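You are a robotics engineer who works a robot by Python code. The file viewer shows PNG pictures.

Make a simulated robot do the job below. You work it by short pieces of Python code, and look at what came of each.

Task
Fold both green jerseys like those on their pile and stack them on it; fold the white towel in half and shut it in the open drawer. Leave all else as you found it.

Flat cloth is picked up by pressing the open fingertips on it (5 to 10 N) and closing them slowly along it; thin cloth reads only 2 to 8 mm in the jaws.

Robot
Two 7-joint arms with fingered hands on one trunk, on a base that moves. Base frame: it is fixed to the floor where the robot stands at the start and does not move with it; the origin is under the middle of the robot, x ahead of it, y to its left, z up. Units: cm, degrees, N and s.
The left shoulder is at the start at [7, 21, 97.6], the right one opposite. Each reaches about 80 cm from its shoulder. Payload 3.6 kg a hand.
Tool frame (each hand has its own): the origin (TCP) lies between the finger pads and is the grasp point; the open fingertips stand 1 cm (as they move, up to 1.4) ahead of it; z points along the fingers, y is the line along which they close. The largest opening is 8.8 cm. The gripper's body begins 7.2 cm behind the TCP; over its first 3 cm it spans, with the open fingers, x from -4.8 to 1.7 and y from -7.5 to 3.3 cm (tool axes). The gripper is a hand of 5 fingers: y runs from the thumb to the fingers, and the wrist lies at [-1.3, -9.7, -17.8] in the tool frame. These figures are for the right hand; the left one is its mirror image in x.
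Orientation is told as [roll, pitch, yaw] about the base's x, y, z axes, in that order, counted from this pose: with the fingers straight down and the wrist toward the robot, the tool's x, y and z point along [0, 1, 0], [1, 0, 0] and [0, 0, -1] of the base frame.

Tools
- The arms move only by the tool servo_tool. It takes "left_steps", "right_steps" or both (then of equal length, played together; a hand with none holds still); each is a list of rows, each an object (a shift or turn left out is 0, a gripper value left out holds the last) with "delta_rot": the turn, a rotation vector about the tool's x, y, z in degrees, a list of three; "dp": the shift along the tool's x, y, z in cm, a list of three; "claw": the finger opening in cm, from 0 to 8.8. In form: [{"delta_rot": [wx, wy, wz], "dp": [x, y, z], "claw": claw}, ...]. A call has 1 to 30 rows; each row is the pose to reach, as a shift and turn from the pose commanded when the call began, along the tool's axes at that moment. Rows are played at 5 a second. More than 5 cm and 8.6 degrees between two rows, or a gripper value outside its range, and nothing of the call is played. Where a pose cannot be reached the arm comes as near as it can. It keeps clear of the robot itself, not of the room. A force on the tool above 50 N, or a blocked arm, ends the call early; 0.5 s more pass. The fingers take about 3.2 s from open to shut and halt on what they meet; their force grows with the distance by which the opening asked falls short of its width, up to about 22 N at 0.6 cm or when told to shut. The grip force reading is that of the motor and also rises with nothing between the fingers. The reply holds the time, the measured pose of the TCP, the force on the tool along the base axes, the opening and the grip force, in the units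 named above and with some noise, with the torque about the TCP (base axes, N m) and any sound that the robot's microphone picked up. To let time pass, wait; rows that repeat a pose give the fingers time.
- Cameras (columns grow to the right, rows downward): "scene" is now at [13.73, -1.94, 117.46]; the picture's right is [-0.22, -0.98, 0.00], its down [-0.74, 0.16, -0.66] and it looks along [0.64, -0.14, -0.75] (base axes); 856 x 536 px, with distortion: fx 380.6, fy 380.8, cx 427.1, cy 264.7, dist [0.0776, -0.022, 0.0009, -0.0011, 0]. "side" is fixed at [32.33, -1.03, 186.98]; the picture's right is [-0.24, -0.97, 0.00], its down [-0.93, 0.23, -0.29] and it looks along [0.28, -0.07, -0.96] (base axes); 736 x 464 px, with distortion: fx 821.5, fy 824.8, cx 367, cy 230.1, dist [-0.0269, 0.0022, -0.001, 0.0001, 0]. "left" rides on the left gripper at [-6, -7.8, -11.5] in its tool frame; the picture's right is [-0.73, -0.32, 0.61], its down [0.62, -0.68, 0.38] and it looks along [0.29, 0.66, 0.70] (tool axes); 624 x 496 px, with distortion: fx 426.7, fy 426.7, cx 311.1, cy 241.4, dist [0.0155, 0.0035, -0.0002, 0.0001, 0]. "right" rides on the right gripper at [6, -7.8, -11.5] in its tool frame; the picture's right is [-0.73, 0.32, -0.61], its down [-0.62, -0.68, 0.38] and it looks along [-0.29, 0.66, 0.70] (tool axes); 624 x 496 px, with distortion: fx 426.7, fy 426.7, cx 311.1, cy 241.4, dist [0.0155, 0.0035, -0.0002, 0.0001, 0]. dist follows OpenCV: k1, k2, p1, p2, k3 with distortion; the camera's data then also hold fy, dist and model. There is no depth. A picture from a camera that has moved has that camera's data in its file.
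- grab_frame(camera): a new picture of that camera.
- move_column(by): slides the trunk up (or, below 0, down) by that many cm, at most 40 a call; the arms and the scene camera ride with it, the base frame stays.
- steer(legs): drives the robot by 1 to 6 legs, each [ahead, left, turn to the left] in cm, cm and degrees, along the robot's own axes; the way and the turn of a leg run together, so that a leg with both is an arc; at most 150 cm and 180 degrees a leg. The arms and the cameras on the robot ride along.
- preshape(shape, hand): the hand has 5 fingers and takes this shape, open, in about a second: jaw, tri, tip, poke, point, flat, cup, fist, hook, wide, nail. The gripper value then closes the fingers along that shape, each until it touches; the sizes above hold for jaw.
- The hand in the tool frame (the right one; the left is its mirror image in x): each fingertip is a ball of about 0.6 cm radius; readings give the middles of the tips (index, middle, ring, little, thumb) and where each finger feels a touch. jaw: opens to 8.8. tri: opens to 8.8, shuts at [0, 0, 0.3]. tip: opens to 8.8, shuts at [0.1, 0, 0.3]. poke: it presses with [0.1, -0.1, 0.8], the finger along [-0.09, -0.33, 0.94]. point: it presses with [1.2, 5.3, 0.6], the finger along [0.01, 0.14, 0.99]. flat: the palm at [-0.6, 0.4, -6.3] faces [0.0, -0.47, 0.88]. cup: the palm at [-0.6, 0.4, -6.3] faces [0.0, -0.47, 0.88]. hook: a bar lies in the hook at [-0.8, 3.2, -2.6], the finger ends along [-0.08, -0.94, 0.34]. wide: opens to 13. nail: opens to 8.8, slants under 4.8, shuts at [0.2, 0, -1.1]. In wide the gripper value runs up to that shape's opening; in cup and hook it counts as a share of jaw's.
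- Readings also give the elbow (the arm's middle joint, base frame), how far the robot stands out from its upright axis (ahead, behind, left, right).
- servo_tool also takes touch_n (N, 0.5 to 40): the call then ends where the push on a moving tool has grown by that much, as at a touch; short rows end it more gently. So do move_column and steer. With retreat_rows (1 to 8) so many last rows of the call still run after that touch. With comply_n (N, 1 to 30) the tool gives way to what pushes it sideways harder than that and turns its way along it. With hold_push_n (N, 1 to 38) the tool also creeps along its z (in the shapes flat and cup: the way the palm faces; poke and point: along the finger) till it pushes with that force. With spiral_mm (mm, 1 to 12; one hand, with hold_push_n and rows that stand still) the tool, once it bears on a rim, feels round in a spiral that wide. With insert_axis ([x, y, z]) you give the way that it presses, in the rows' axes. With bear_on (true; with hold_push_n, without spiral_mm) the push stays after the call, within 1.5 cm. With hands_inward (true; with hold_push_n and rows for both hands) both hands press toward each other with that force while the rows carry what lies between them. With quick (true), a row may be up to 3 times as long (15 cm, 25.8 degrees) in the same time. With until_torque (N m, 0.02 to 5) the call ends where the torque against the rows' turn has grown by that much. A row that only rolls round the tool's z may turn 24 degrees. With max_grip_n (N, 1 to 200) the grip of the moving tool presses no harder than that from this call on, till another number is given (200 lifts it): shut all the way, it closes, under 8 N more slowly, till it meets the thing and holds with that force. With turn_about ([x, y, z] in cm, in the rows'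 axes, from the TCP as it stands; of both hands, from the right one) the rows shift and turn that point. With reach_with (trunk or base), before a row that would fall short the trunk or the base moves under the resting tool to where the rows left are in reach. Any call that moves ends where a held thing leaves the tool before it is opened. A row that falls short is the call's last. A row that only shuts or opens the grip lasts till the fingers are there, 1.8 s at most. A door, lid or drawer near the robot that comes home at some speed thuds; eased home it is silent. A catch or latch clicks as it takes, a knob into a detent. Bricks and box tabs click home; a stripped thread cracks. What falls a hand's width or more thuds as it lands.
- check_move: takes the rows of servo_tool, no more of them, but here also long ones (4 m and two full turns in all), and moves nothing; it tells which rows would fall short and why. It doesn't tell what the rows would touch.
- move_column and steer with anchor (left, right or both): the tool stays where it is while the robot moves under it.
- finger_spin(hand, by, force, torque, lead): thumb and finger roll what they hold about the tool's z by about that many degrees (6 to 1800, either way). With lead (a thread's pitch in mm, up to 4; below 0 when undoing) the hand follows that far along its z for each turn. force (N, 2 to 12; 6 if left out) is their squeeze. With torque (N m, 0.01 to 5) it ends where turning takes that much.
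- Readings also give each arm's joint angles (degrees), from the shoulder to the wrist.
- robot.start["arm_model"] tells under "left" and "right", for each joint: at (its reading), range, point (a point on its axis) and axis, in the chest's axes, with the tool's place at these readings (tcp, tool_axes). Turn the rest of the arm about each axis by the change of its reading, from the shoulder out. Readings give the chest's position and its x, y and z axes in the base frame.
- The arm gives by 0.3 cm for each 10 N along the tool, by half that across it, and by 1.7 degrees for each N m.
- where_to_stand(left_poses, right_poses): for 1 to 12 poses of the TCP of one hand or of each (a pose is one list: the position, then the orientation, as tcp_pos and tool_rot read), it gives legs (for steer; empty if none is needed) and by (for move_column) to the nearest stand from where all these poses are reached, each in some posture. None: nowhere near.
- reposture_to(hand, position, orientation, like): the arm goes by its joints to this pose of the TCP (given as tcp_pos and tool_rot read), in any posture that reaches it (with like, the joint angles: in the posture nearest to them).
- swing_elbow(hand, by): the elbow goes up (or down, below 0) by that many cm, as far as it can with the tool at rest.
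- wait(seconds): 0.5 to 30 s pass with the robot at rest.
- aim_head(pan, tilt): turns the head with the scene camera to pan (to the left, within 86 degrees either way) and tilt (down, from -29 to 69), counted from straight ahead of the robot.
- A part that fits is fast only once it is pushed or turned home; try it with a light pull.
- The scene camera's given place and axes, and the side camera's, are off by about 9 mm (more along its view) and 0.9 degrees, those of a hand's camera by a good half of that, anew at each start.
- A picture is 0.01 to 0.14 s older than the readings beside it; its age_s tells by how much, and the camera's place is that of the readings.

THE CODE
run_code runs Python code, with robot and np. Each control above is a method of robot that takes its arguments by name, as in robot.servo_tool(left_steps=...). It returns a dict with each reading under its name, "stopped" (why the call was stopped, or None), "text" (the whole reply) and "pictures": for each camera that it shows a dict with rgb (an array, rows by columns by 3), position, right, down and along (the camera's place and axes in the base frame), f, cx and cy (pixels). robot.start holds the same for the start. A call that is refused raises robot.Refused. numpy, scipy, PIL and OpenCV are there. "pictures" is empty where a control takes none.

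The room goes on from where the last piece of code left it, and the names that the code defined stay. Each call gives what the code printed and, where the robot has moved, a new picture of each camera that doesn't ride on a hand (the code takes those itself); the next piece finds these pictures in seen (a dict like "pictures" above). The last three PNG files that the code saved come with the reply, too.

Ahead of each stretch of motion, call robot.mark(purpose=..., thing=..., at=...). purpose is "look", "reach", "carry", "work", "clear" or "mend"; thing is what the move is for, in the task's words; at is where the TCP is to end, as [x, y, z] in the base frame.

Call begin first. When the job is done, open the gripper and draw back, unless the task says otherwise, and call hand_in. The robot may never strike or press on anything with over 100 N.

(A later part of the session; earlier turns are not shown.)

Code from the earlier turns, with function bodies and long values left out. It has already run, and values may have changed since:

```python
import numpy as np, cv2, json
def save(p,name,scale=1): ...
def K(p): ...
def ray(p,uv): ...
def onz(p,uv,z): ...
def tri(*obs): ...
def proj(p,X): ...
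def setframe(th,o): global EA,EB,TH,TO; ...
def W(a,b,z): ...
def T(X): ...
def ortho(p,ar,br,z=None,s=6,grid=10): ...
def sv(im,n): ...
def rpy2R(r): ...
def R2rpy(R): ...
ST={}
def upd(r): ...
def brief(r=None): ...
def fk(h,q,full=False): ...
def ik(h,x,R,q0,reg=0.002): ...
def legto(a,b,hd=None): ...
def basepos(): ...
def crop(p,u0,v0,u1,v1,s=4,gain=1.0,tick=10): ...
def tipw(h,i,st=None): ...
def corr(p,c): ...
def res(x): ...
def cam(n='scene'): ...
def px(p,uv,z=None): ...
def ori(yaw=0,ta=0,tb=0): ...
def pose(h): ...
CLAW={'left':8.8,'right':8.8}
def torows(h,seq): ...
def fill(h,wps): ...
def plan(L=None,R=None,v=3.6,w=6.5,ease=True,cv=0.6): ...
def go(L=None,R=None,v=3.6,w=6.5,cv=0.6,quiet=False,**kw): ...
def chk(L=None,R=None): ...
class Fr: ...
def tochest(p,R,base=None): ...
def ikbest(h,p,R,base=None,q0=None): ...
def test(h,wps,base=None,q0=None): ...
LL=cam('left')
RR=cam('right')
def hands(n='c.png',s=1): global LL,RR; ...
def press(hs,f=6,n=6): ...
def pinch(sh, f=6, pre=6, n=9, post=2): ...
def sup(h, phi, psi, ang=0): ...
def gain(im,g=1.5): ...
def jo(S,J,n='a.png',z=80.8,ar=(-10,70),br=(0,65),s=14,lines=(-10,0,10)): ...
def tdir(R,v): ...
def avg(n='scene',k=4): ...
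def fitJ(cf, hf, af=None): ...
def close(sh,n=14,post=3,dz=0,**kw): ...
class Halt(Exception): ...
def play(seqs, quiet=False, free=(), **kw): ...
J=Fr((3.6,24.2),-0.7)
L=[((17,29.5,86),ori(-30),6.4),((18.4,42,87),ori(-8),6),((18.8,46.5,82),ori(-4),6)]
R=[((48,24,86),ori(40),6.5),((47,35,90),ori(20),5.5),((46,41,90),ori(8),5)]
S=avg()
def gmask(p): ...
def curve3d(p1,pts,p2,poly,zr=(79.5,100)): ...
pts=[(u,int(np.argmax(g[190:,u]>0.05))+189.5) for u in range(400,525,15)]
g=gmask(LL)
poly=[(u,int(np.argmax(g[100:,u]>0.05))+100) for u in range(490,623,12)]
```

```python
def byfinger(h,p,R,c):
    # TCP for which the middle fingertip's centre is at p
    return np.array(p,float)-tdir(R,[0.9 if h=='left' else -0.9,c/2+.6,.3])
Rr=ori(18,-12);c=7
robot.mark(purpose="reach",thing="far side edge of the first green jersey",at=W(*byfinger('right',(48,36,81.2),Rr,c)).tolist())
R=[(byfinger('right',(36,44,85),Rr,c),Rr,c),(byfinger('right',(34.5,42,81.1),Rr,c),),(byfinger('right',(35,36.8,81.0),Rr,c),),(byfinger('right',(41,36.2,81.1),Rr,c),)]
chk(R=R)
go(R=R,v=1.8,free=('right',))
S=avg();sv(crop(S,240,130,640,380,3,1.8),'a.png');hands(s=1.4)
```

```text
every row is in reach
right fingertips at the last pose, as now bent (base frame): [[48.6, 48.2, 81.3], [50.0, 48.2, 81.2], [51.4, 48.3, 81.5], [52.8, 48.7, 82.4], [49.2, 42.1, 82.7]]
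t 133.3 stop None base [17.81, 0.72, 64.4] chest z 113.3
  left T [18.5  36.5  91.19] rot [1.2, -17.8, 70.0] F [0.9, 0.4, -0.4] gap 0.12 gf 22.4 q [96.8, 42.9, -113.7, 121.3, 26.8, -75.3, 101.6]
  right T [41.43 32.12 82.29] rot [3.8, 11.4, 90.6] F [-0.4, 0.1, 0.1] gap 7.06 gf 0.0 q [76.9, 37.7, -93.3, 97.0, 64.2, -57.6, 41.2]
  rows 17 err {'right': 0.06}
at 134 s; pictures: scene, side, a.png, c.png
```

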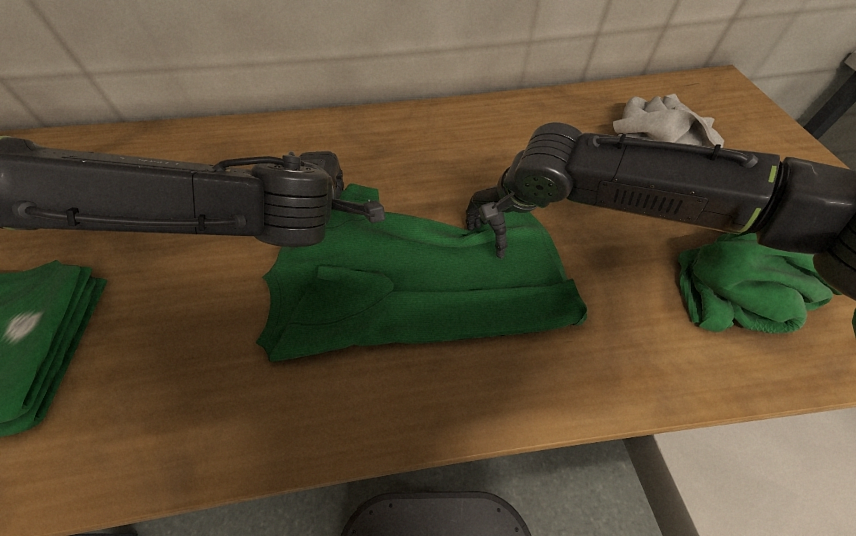

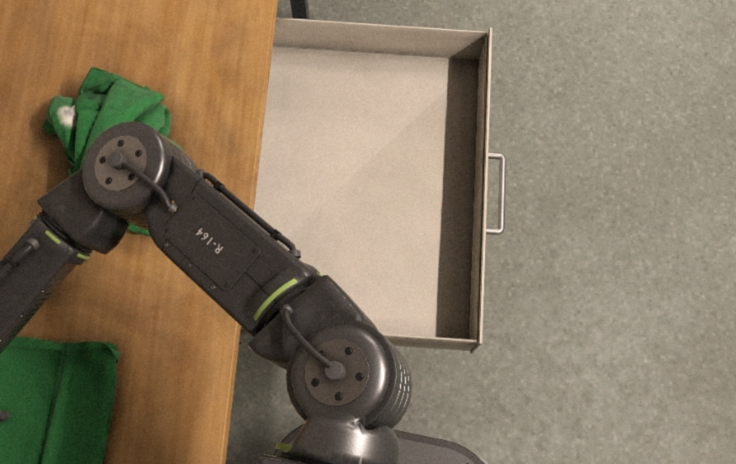

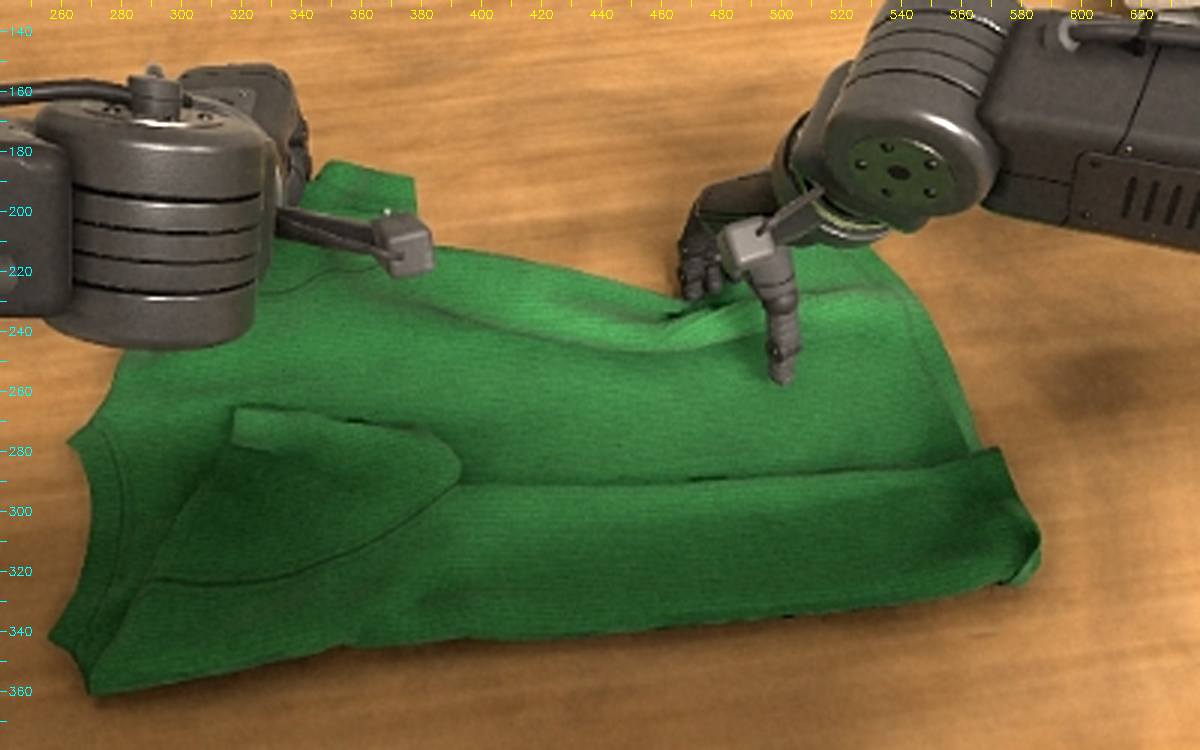

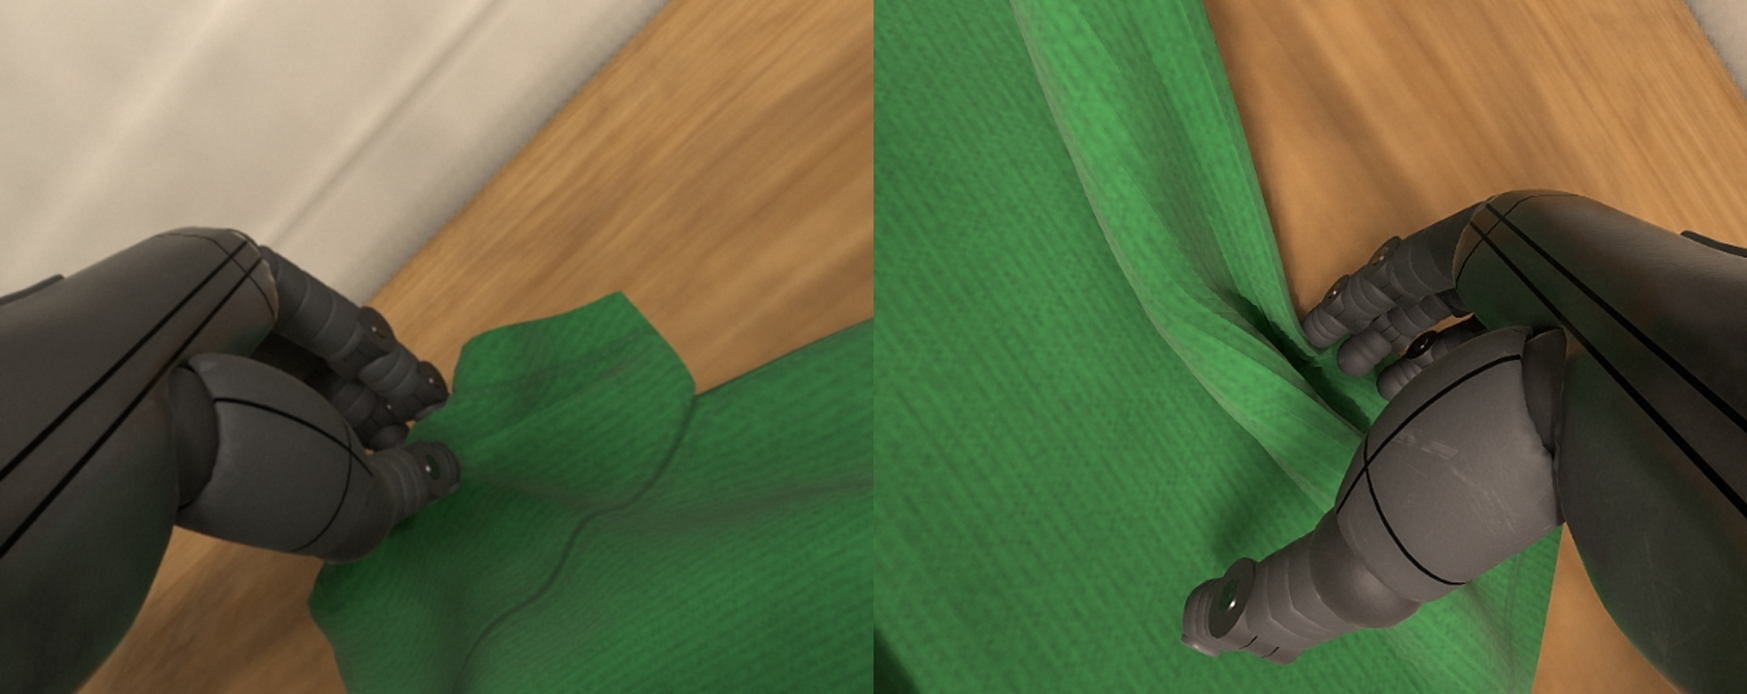

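```python
robot.mark(purpose="reach",thing="far hem corner of the first green jersey",at=W(48,37,81.2).tolist())
p,_=pose('right')
go(R=[(p+[.3,2.5,.5],ori(14,-9)),((45,38,85.5),ori(6,-3),6),((47.5,39,84.5),ori(0,0),5.5)],v=1.8,free=('right',))
S=avg();sv(crop(S,240,130,640,380,3,1.8),'a.png');hands(s=1.4)
```

```text
t 135.7 stop None base [17.81, 0.72, 64.4] chest z 113.38
  left T [18.52 36.5  91.2 ] rot [1.2, -17.8, 70.0] F [0.4, 0.3, -0.3] gap 0.12 gf 22.3 q [96.7, 42.9, -113.7, 121.3, 26.6, -75.3, 101.7]
  right T [47.45 39.08 84.5 ] rot [0.0, 0.2, 72.8] F [0.0, -0.1, 0.1] gap 5.45 gf 0.1 q [77.5, 38.8, -91.8, 91.0, 49.4, -56.6, 56.6]
  rows 9 err {'right': 0.09}
at 136 s; pictures: scene, side, a.png, c.png
```

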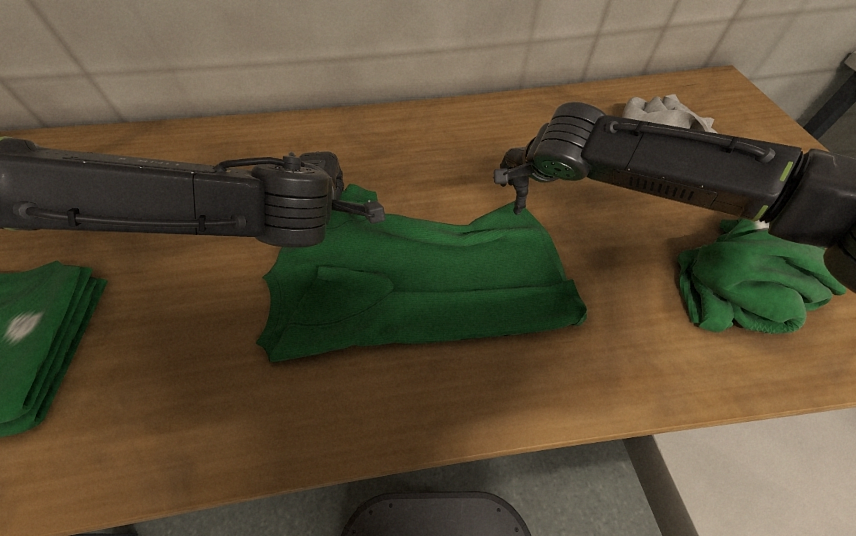

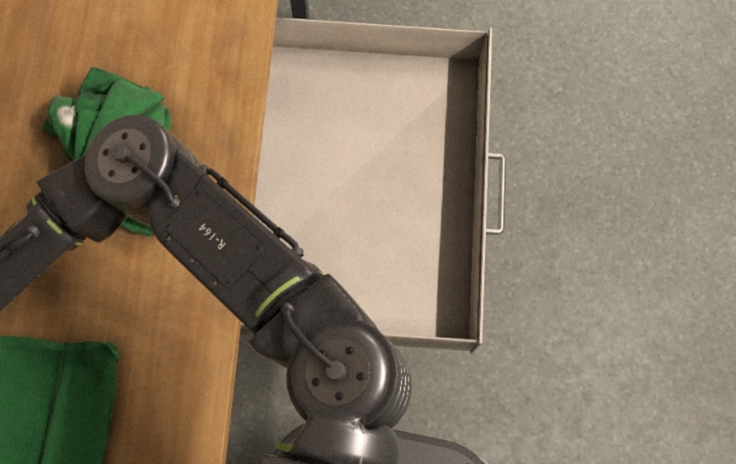

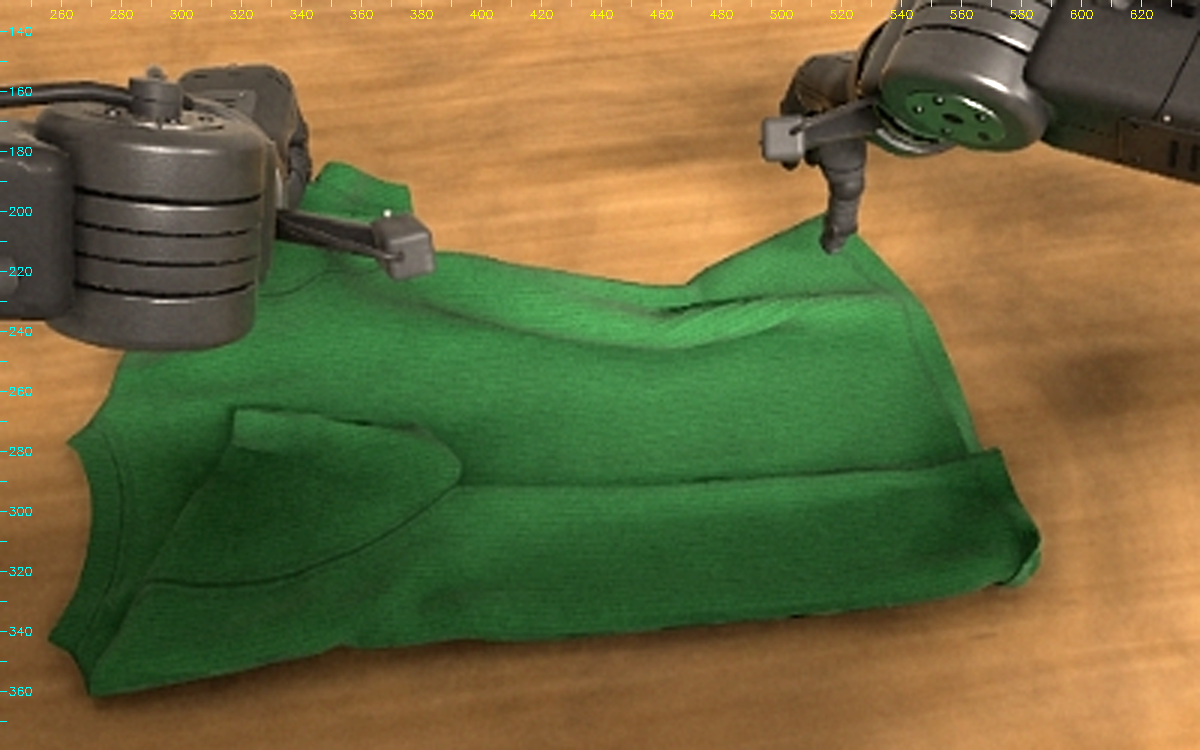

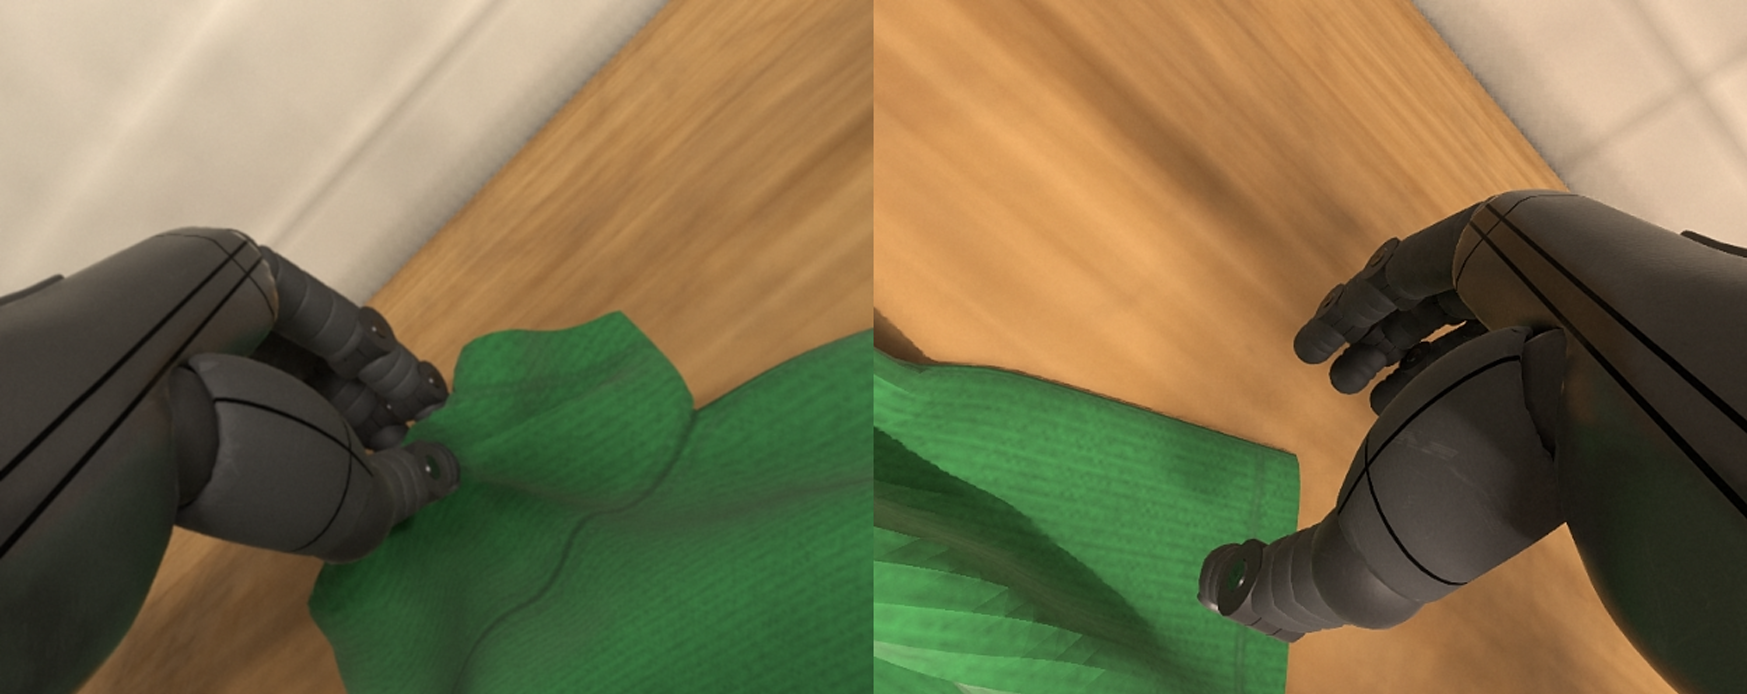

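```python
hc=px(RR,(1296/1.4-624,455/1.4));he=px(RR,(1000/1.4-624,368/1.4));print(hc,he)
d=(hc-he)/np.linalg.norm(hc-he);nn=np.array([-d[1],d[0],0]);ya=np.degrees(np.arctan2(d[1],d[0]));print(ya)
p=hc-d*2.6-nn*2.4;p[2]=81.7
go(R=[(np.r_[p[:2],83],ori(ya-2,-1),4.6),(p,ori(ya,-1))],v=1.5,free=('right',),quiet=True)
r=pinch({'right':-1},f=5,pre=5,n=16,post=3)
print(ST['right_fingertips']);hands(s=1.4)
```

```text
[49.87 41.7  80.3 ] [41.   38.26 80.3 ]
21.177543191304906
t 142.6 stop None base [17.81, 0.72, 64.4] chest z 113.42
  left T [18.54 36.48 91.2 ] rot [1.2, -17.8, 70.0] F [0.4, 0.3, -0.4] gap 0.12 gf 21.9 q [96.6, 42.8, -113.7, 121.2, 26.6, -75.3, 101.7]
  right T [49.2  36.39 80.99] rot [0.1, 0.6, 93.3] F [1.2, 0.5, 4.6] gap 0.48 gf 22.1 q [74.7, 45.1, -94.2, 90.8, 61.9, -41.4, 28.1]
[[1.09, 0.85, 0.3], [-0.87, 0.79, 0.23], [-2.33, 0.45, -0.01], [-3.66, 0.53, -0.98], [0.12, -0.11, -0.08]]
at 143 s; pictures: scene, side, c.png
```

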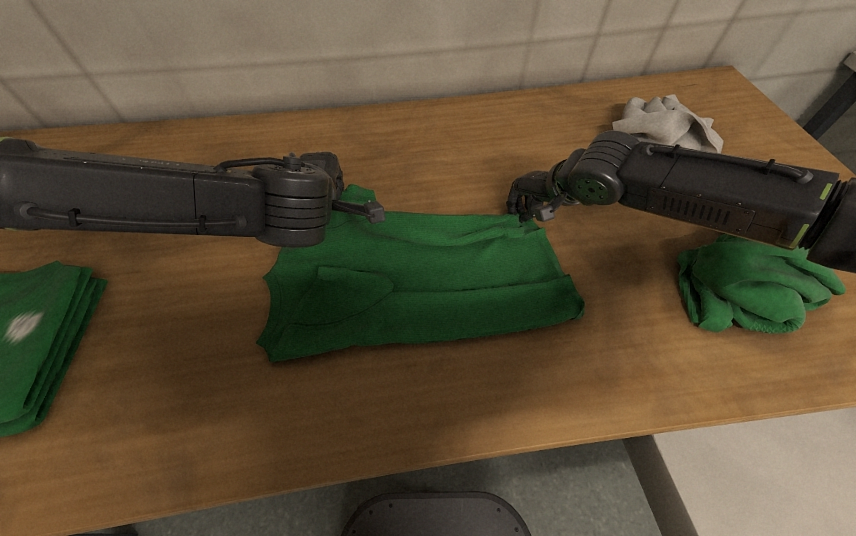

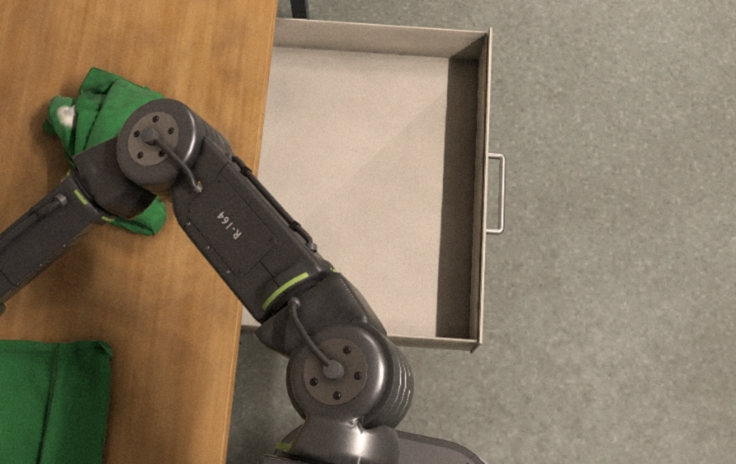

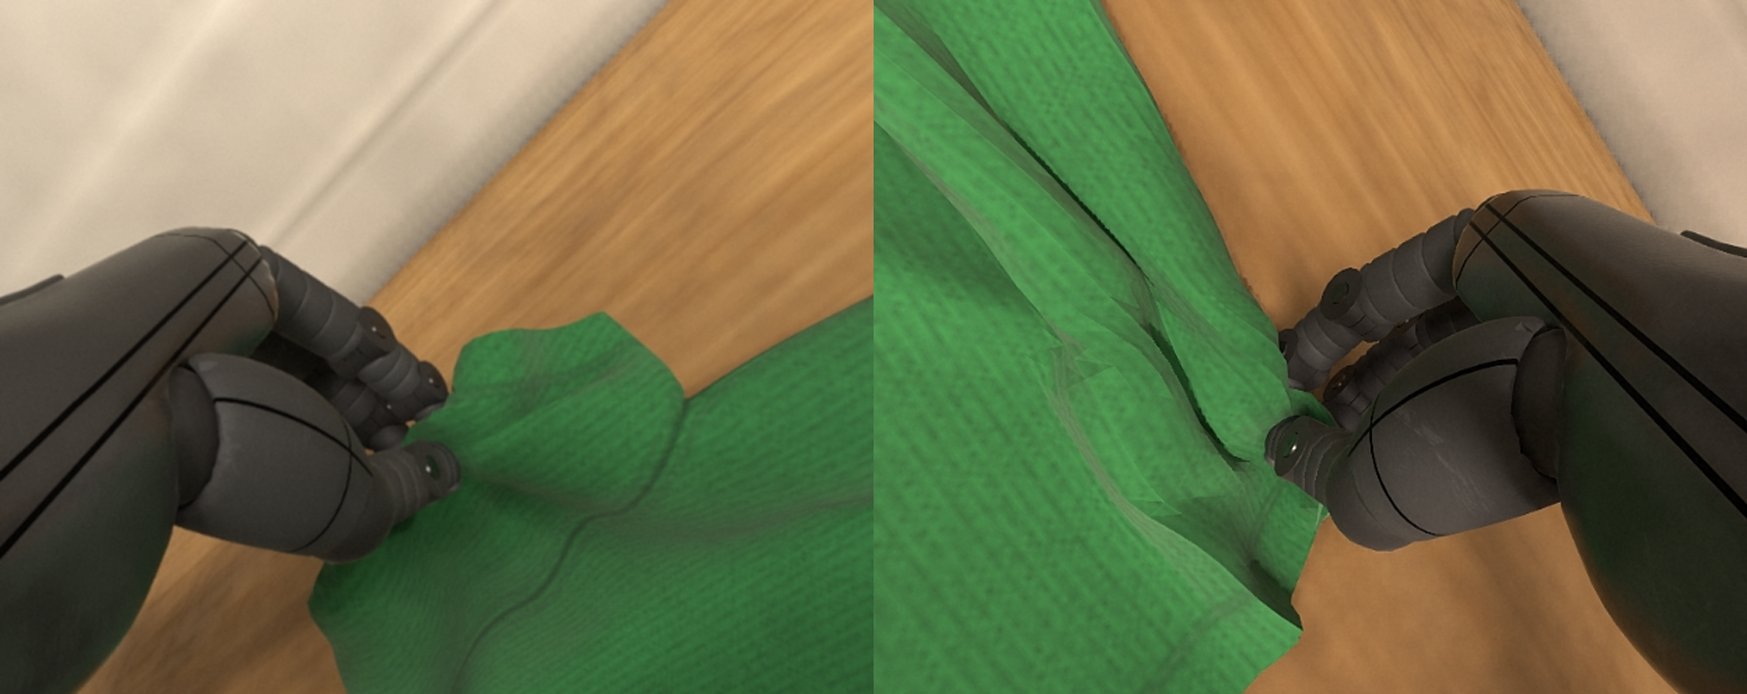

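```python
J=Fr((3.6,24.3),0.2)
robot.mark(purpose="work",thing="fold the far side of the first green jersey",at=W(*J(14.5,0.5,83)).tolist())
L=[(J(14.6,13.5,91),ori(-4,14)),(J(14.5,9,91.7),ori(-6,14)),(J(14.3,3.5,88.5),ori(-8,14)),(J(14.2,0.8,83.6),ori(-10,14))]
R=[(J(46.7,14,84),ori(14,5)),(J(47.2,10.5,85.6),ori(8,15)),(J(47.3,7.5,84.8),ori(4,22)),(J(47.3,6.3,83.2),ori(2,25))]
chk(L,R)
```

```text
every row is in reach
left fingertips at the last pose, as now bent (base frame): [[25.6, 46.2, 83.4], [24.1, 46.8, 83.4], [22.6, 46.8, 83.6], [21.4, 47.3, 84.8], [24.5, 45.5, 83.6]]
right fingertips at the last pose, as now bent (base frame): [[56.9, 42.1, 83.1], [58.9, 41.7, 83.2], [60.1, 40.8, 83.2], [61.2, 40.1, 84.2], [57.6, 41.0, 83.1]]
at 143 s; pictures: scene, side
```

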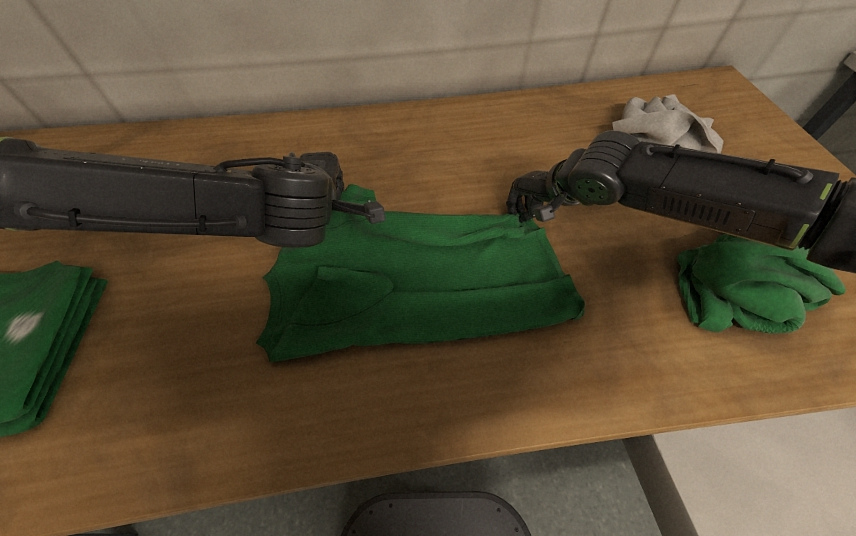

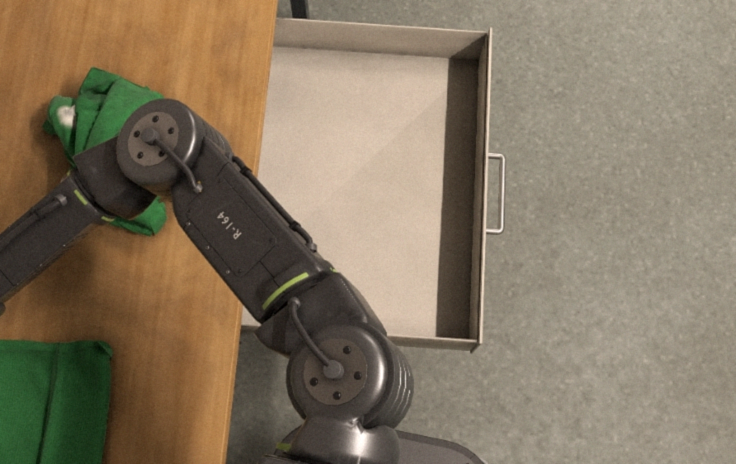

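```python
go(L,R,v=1.6,w=4)
S=avg();sv(crop(S,240,130,640,380,3,1.8),'b.png');jo(S,J,z=81);hands(s=1.4)
```

```text
t 146.1 stop None base [17.81, 0.72, 64.4] chest z 113.34
  left T [17.85 25.12 83.6 ] rot [2.3, -13.8, 62.4] F [0.4, -0.2, 0.2] gap 0.12 gf 22.1 q [92.0, 42.6, -128.0, 136.4, 11.9, -81.3, 113.0]
  right T [50.89 30.76 83.05] rot [-0.7, -24.6, 74.9] F [-0.4, -0.4, 0.0] gap 0.14 gf 22.1 q [54.1, 59.8, -83.7, 118.9, -1.8, -50.4, 82.4]
  rows 15 err {'left': 0.06, 'right': 0.15}
at 146 s; pictures: scene, side, b.png, a.png, c.png
```

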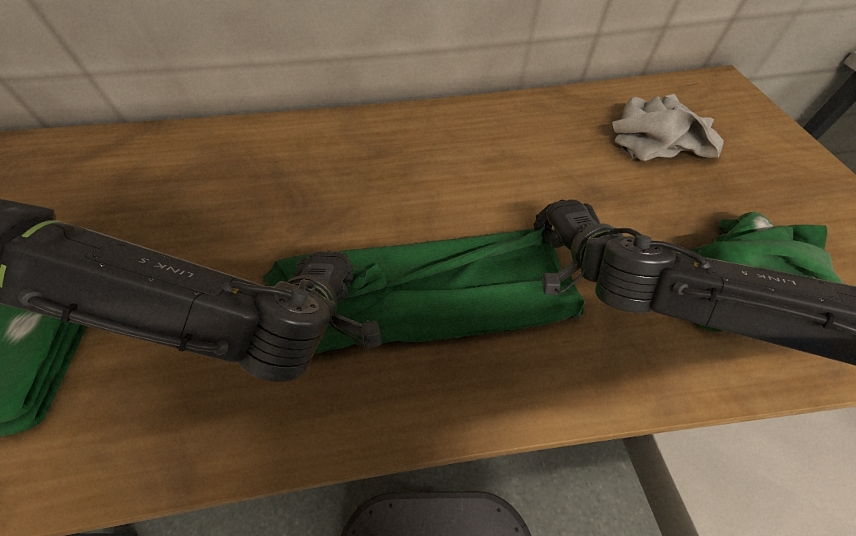

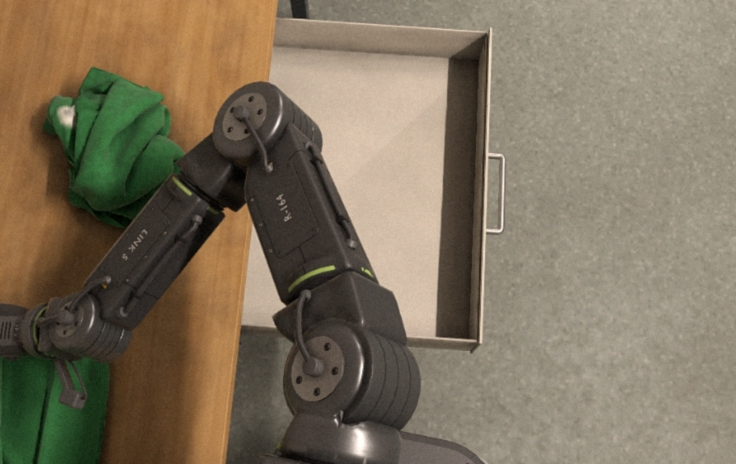

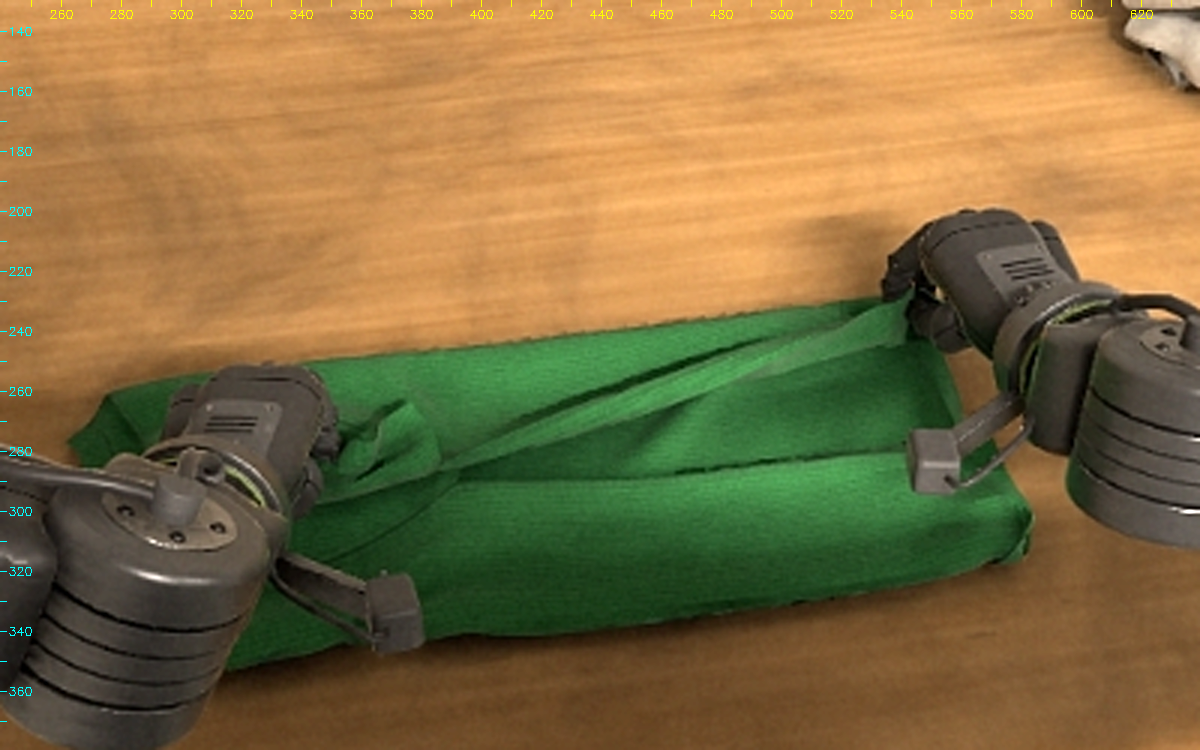

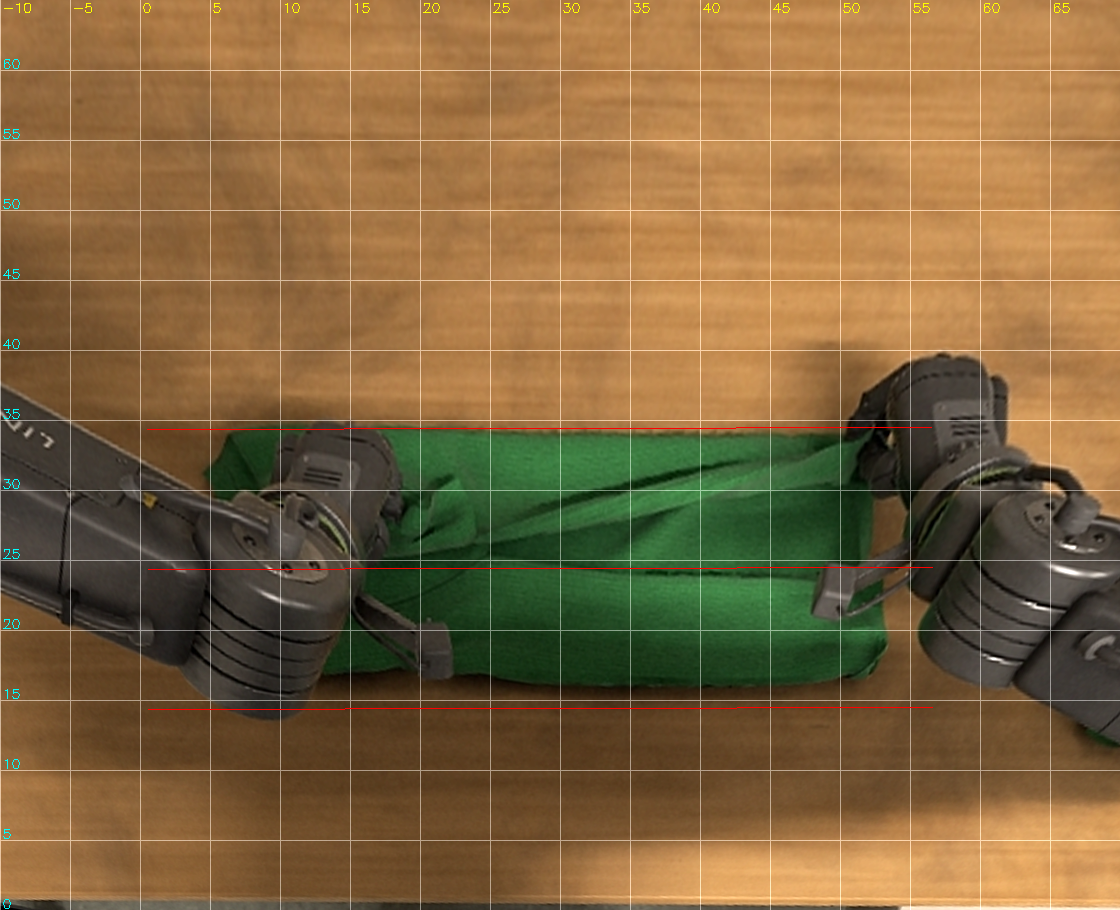

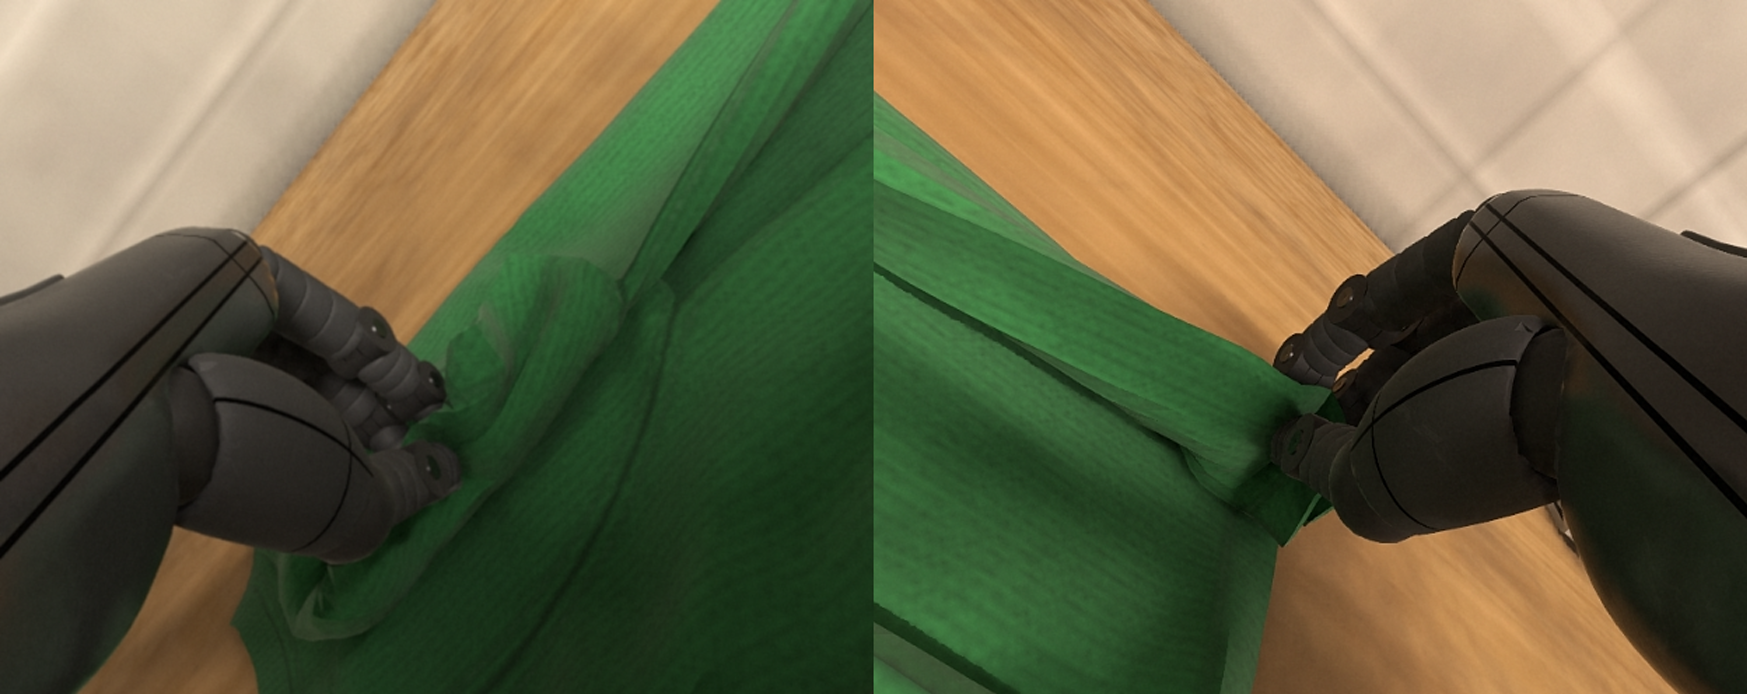

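```python
robot.mark(purpose="clear",thing="far flap of the first green jersey",at=W(*J(14,-8,90)).tolist())
L=[(J(14.2,1.6,83.1),ori(-14,4),0),(J(14.2,-.2,83.1),ori(-16,0),3.6),(J(14.2,-8,83.0),ori(-25,0)),(J(10,-9,91),ori(-35,0))]
R=[(J(47.3,6.8,82.8),ori(4,10),0),(J(47.3,5,82.7),ori(4,0),3.6),(J(47.3,-1.5,82.7),ori(8,0)),(J(51,-3,91),ori(20,0))]
chk(L,R)
go(L[:2],R[:2],v=1.2,w=4,quiet=True,free=('left','right'));hands('b.png')
go(L[2:],R[2:],v=1.5,free=('left','right'))
S=avg();jo(S,J,z=81);hands(s=1.4)
```

```text
left hand would fall short: row 3, 4 (row 3: joint 4 at its end (1 is at the shoulder); short by 1.4 cm and 2.0 degrees; the last pose is in reach with the trunk moved by 15.0 cm; with reach_with the robot looks for a place from which the rows are in reach)
left fingertips at the last pose, as now bent (base frame): [[18.7, 37.6, 90.6], [17.7, 38.8, 90.7], [16.3, 39.5, 90.9], [15.6, 40.6, 92.0], [17.5, 37.5, 91.0]]
right fingertips at the last pose, as now bent (base frame): [[57.6, 31.9, 90.5], [59.4, 32.1, 90.5], [60.8, 31.3, 90.9], [62.1, 31.5, 92.0], [58.5, 31.1, 91.0]]
t 150.5 stop None base [17.81, 0.72, 64.4] chest z 113.46
  left T [17.82 17.82 82.98] rot [-0.1, 0.2, 50.3] F [0.1, 0.0, -0.5] gap 3.58 gf 0.1 q [93.8, 48.1, -128.5, 144.1, 21.7, -70.4, 101.2]
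  right T [50.85 23.92 82.74] rot [0.1, 0.2, 79.1] F [-0.1, 0.2, -0.2] gap 3.48 gf 0.0 q [66.4, 63.6, -89.1, 124.3, 37.8, -57.0, 60.2]
Traceback (most recent call last):
  File "code46", line 7, in <module>
    go(L[2:],R[2:],v=1.5,free=('left','right'))
    ~~^^^^^^^^^^^^^^^^^^^^^^^^^^^^^^^^^^^^^^^^^
  File "code11", line 55, in go
    def go(L=None,R=None,v=3.6,w=6.5,cv=0.6,quiet=False,**kw): return play(plan(L,R,v,w,cv=cv),quiet,**kw)
                                                                      ~~~~^^^^^^^^^^^^^^^^^^^^^^^^^^^^^^^^
  File "code35", line 23, in play
    brief();raise Halt(str(st)+str(err))
            ^^^^^^^^^^^^^^^^^^^^^^^^^^^^
Halt: None{'left': 9.38, 'right': 9.4}
at 151 s; pictures: scene, side, b.png
```

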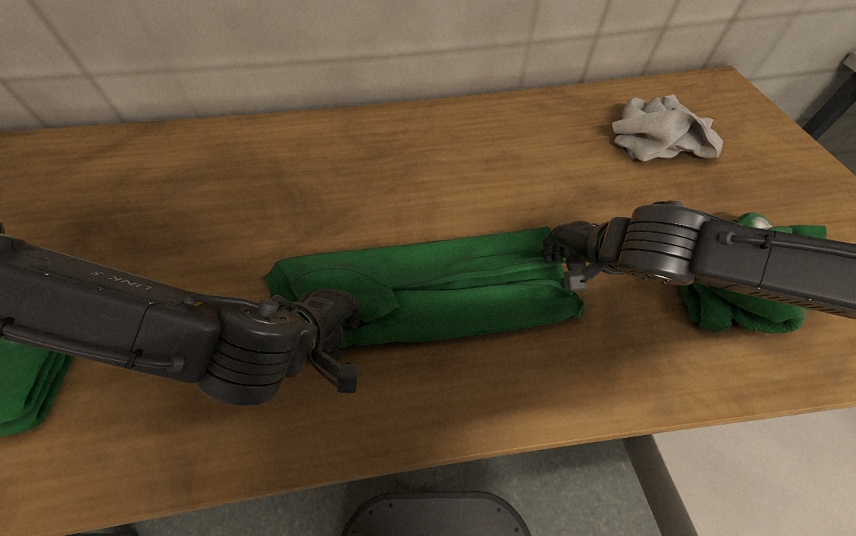

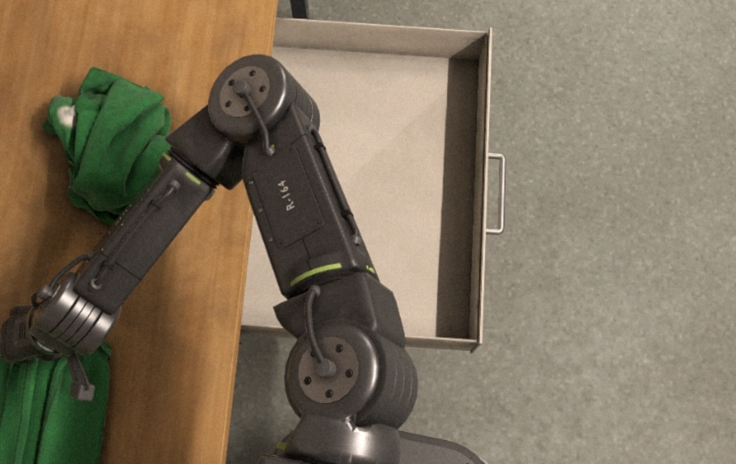

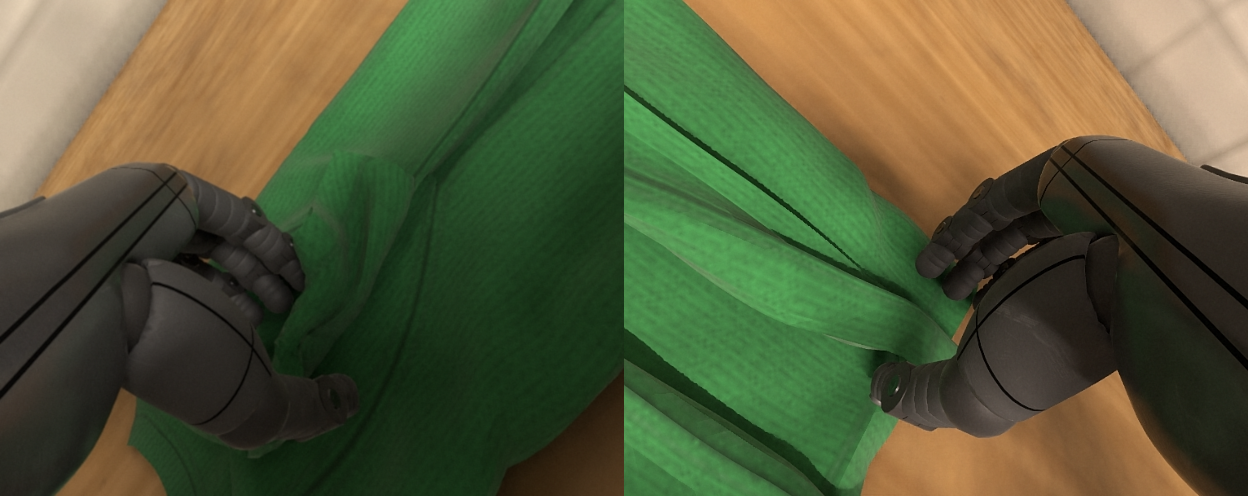

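```python
print(ST['text'][-400:])
CLAW['left']=CLAW['right']=3.6
r=upd(robot.move_column(by=9));brief()
S=avg();jo(S,J,z=81);sv(crop(S,240,180,640,380,3.5.__int__()+1,1.8),'b.png');hands(s=1.4)
```

```text
ft joints allow a turn about the tool's z of: [50.0, -10.0]
right joints allow a turn about the tool's z of: [30.0, -160.0]
trunk travel left (down, up): [-67.0, 27.0]
robot x, y, heading: [17.81, 0.72, 64.4]
stands out: [52.0, 27.0, 50.0, 54.0]
chest position: [18.04, 1.04, 113.46]
chest axes: [[0.4301, 0.9028, -0.0023], [-0.9028, 0.4301, 0.0003], [0.0013, 0.002, 1.0]]
head pan, tilt: [0.0, 55.0]
t 152.3 stop None base [17.81, 0.72, 64.4] chest z 122.33
  left T [17.83 17.83 91.89] rot [-0.2, 0.2, 50.2] F [-0.3, -0.1, -0.9] gap 3.58 gf 0.1 q [94.5, 47.8, -129.1, 144.1, 21.8, -70.1, 101.7]
  right T [50.88 23.91 91.67] rot [0.1, 0.3, 79.2] F [-0.2, 0.0, -0.2] gap 3.48 gf 0.0 q [67.5, 63.7, -90.2, 124.3, 37.9, -56.8, 60.5]
at 152 s; pictures: scene, side, a.png, b.png, c.png
```

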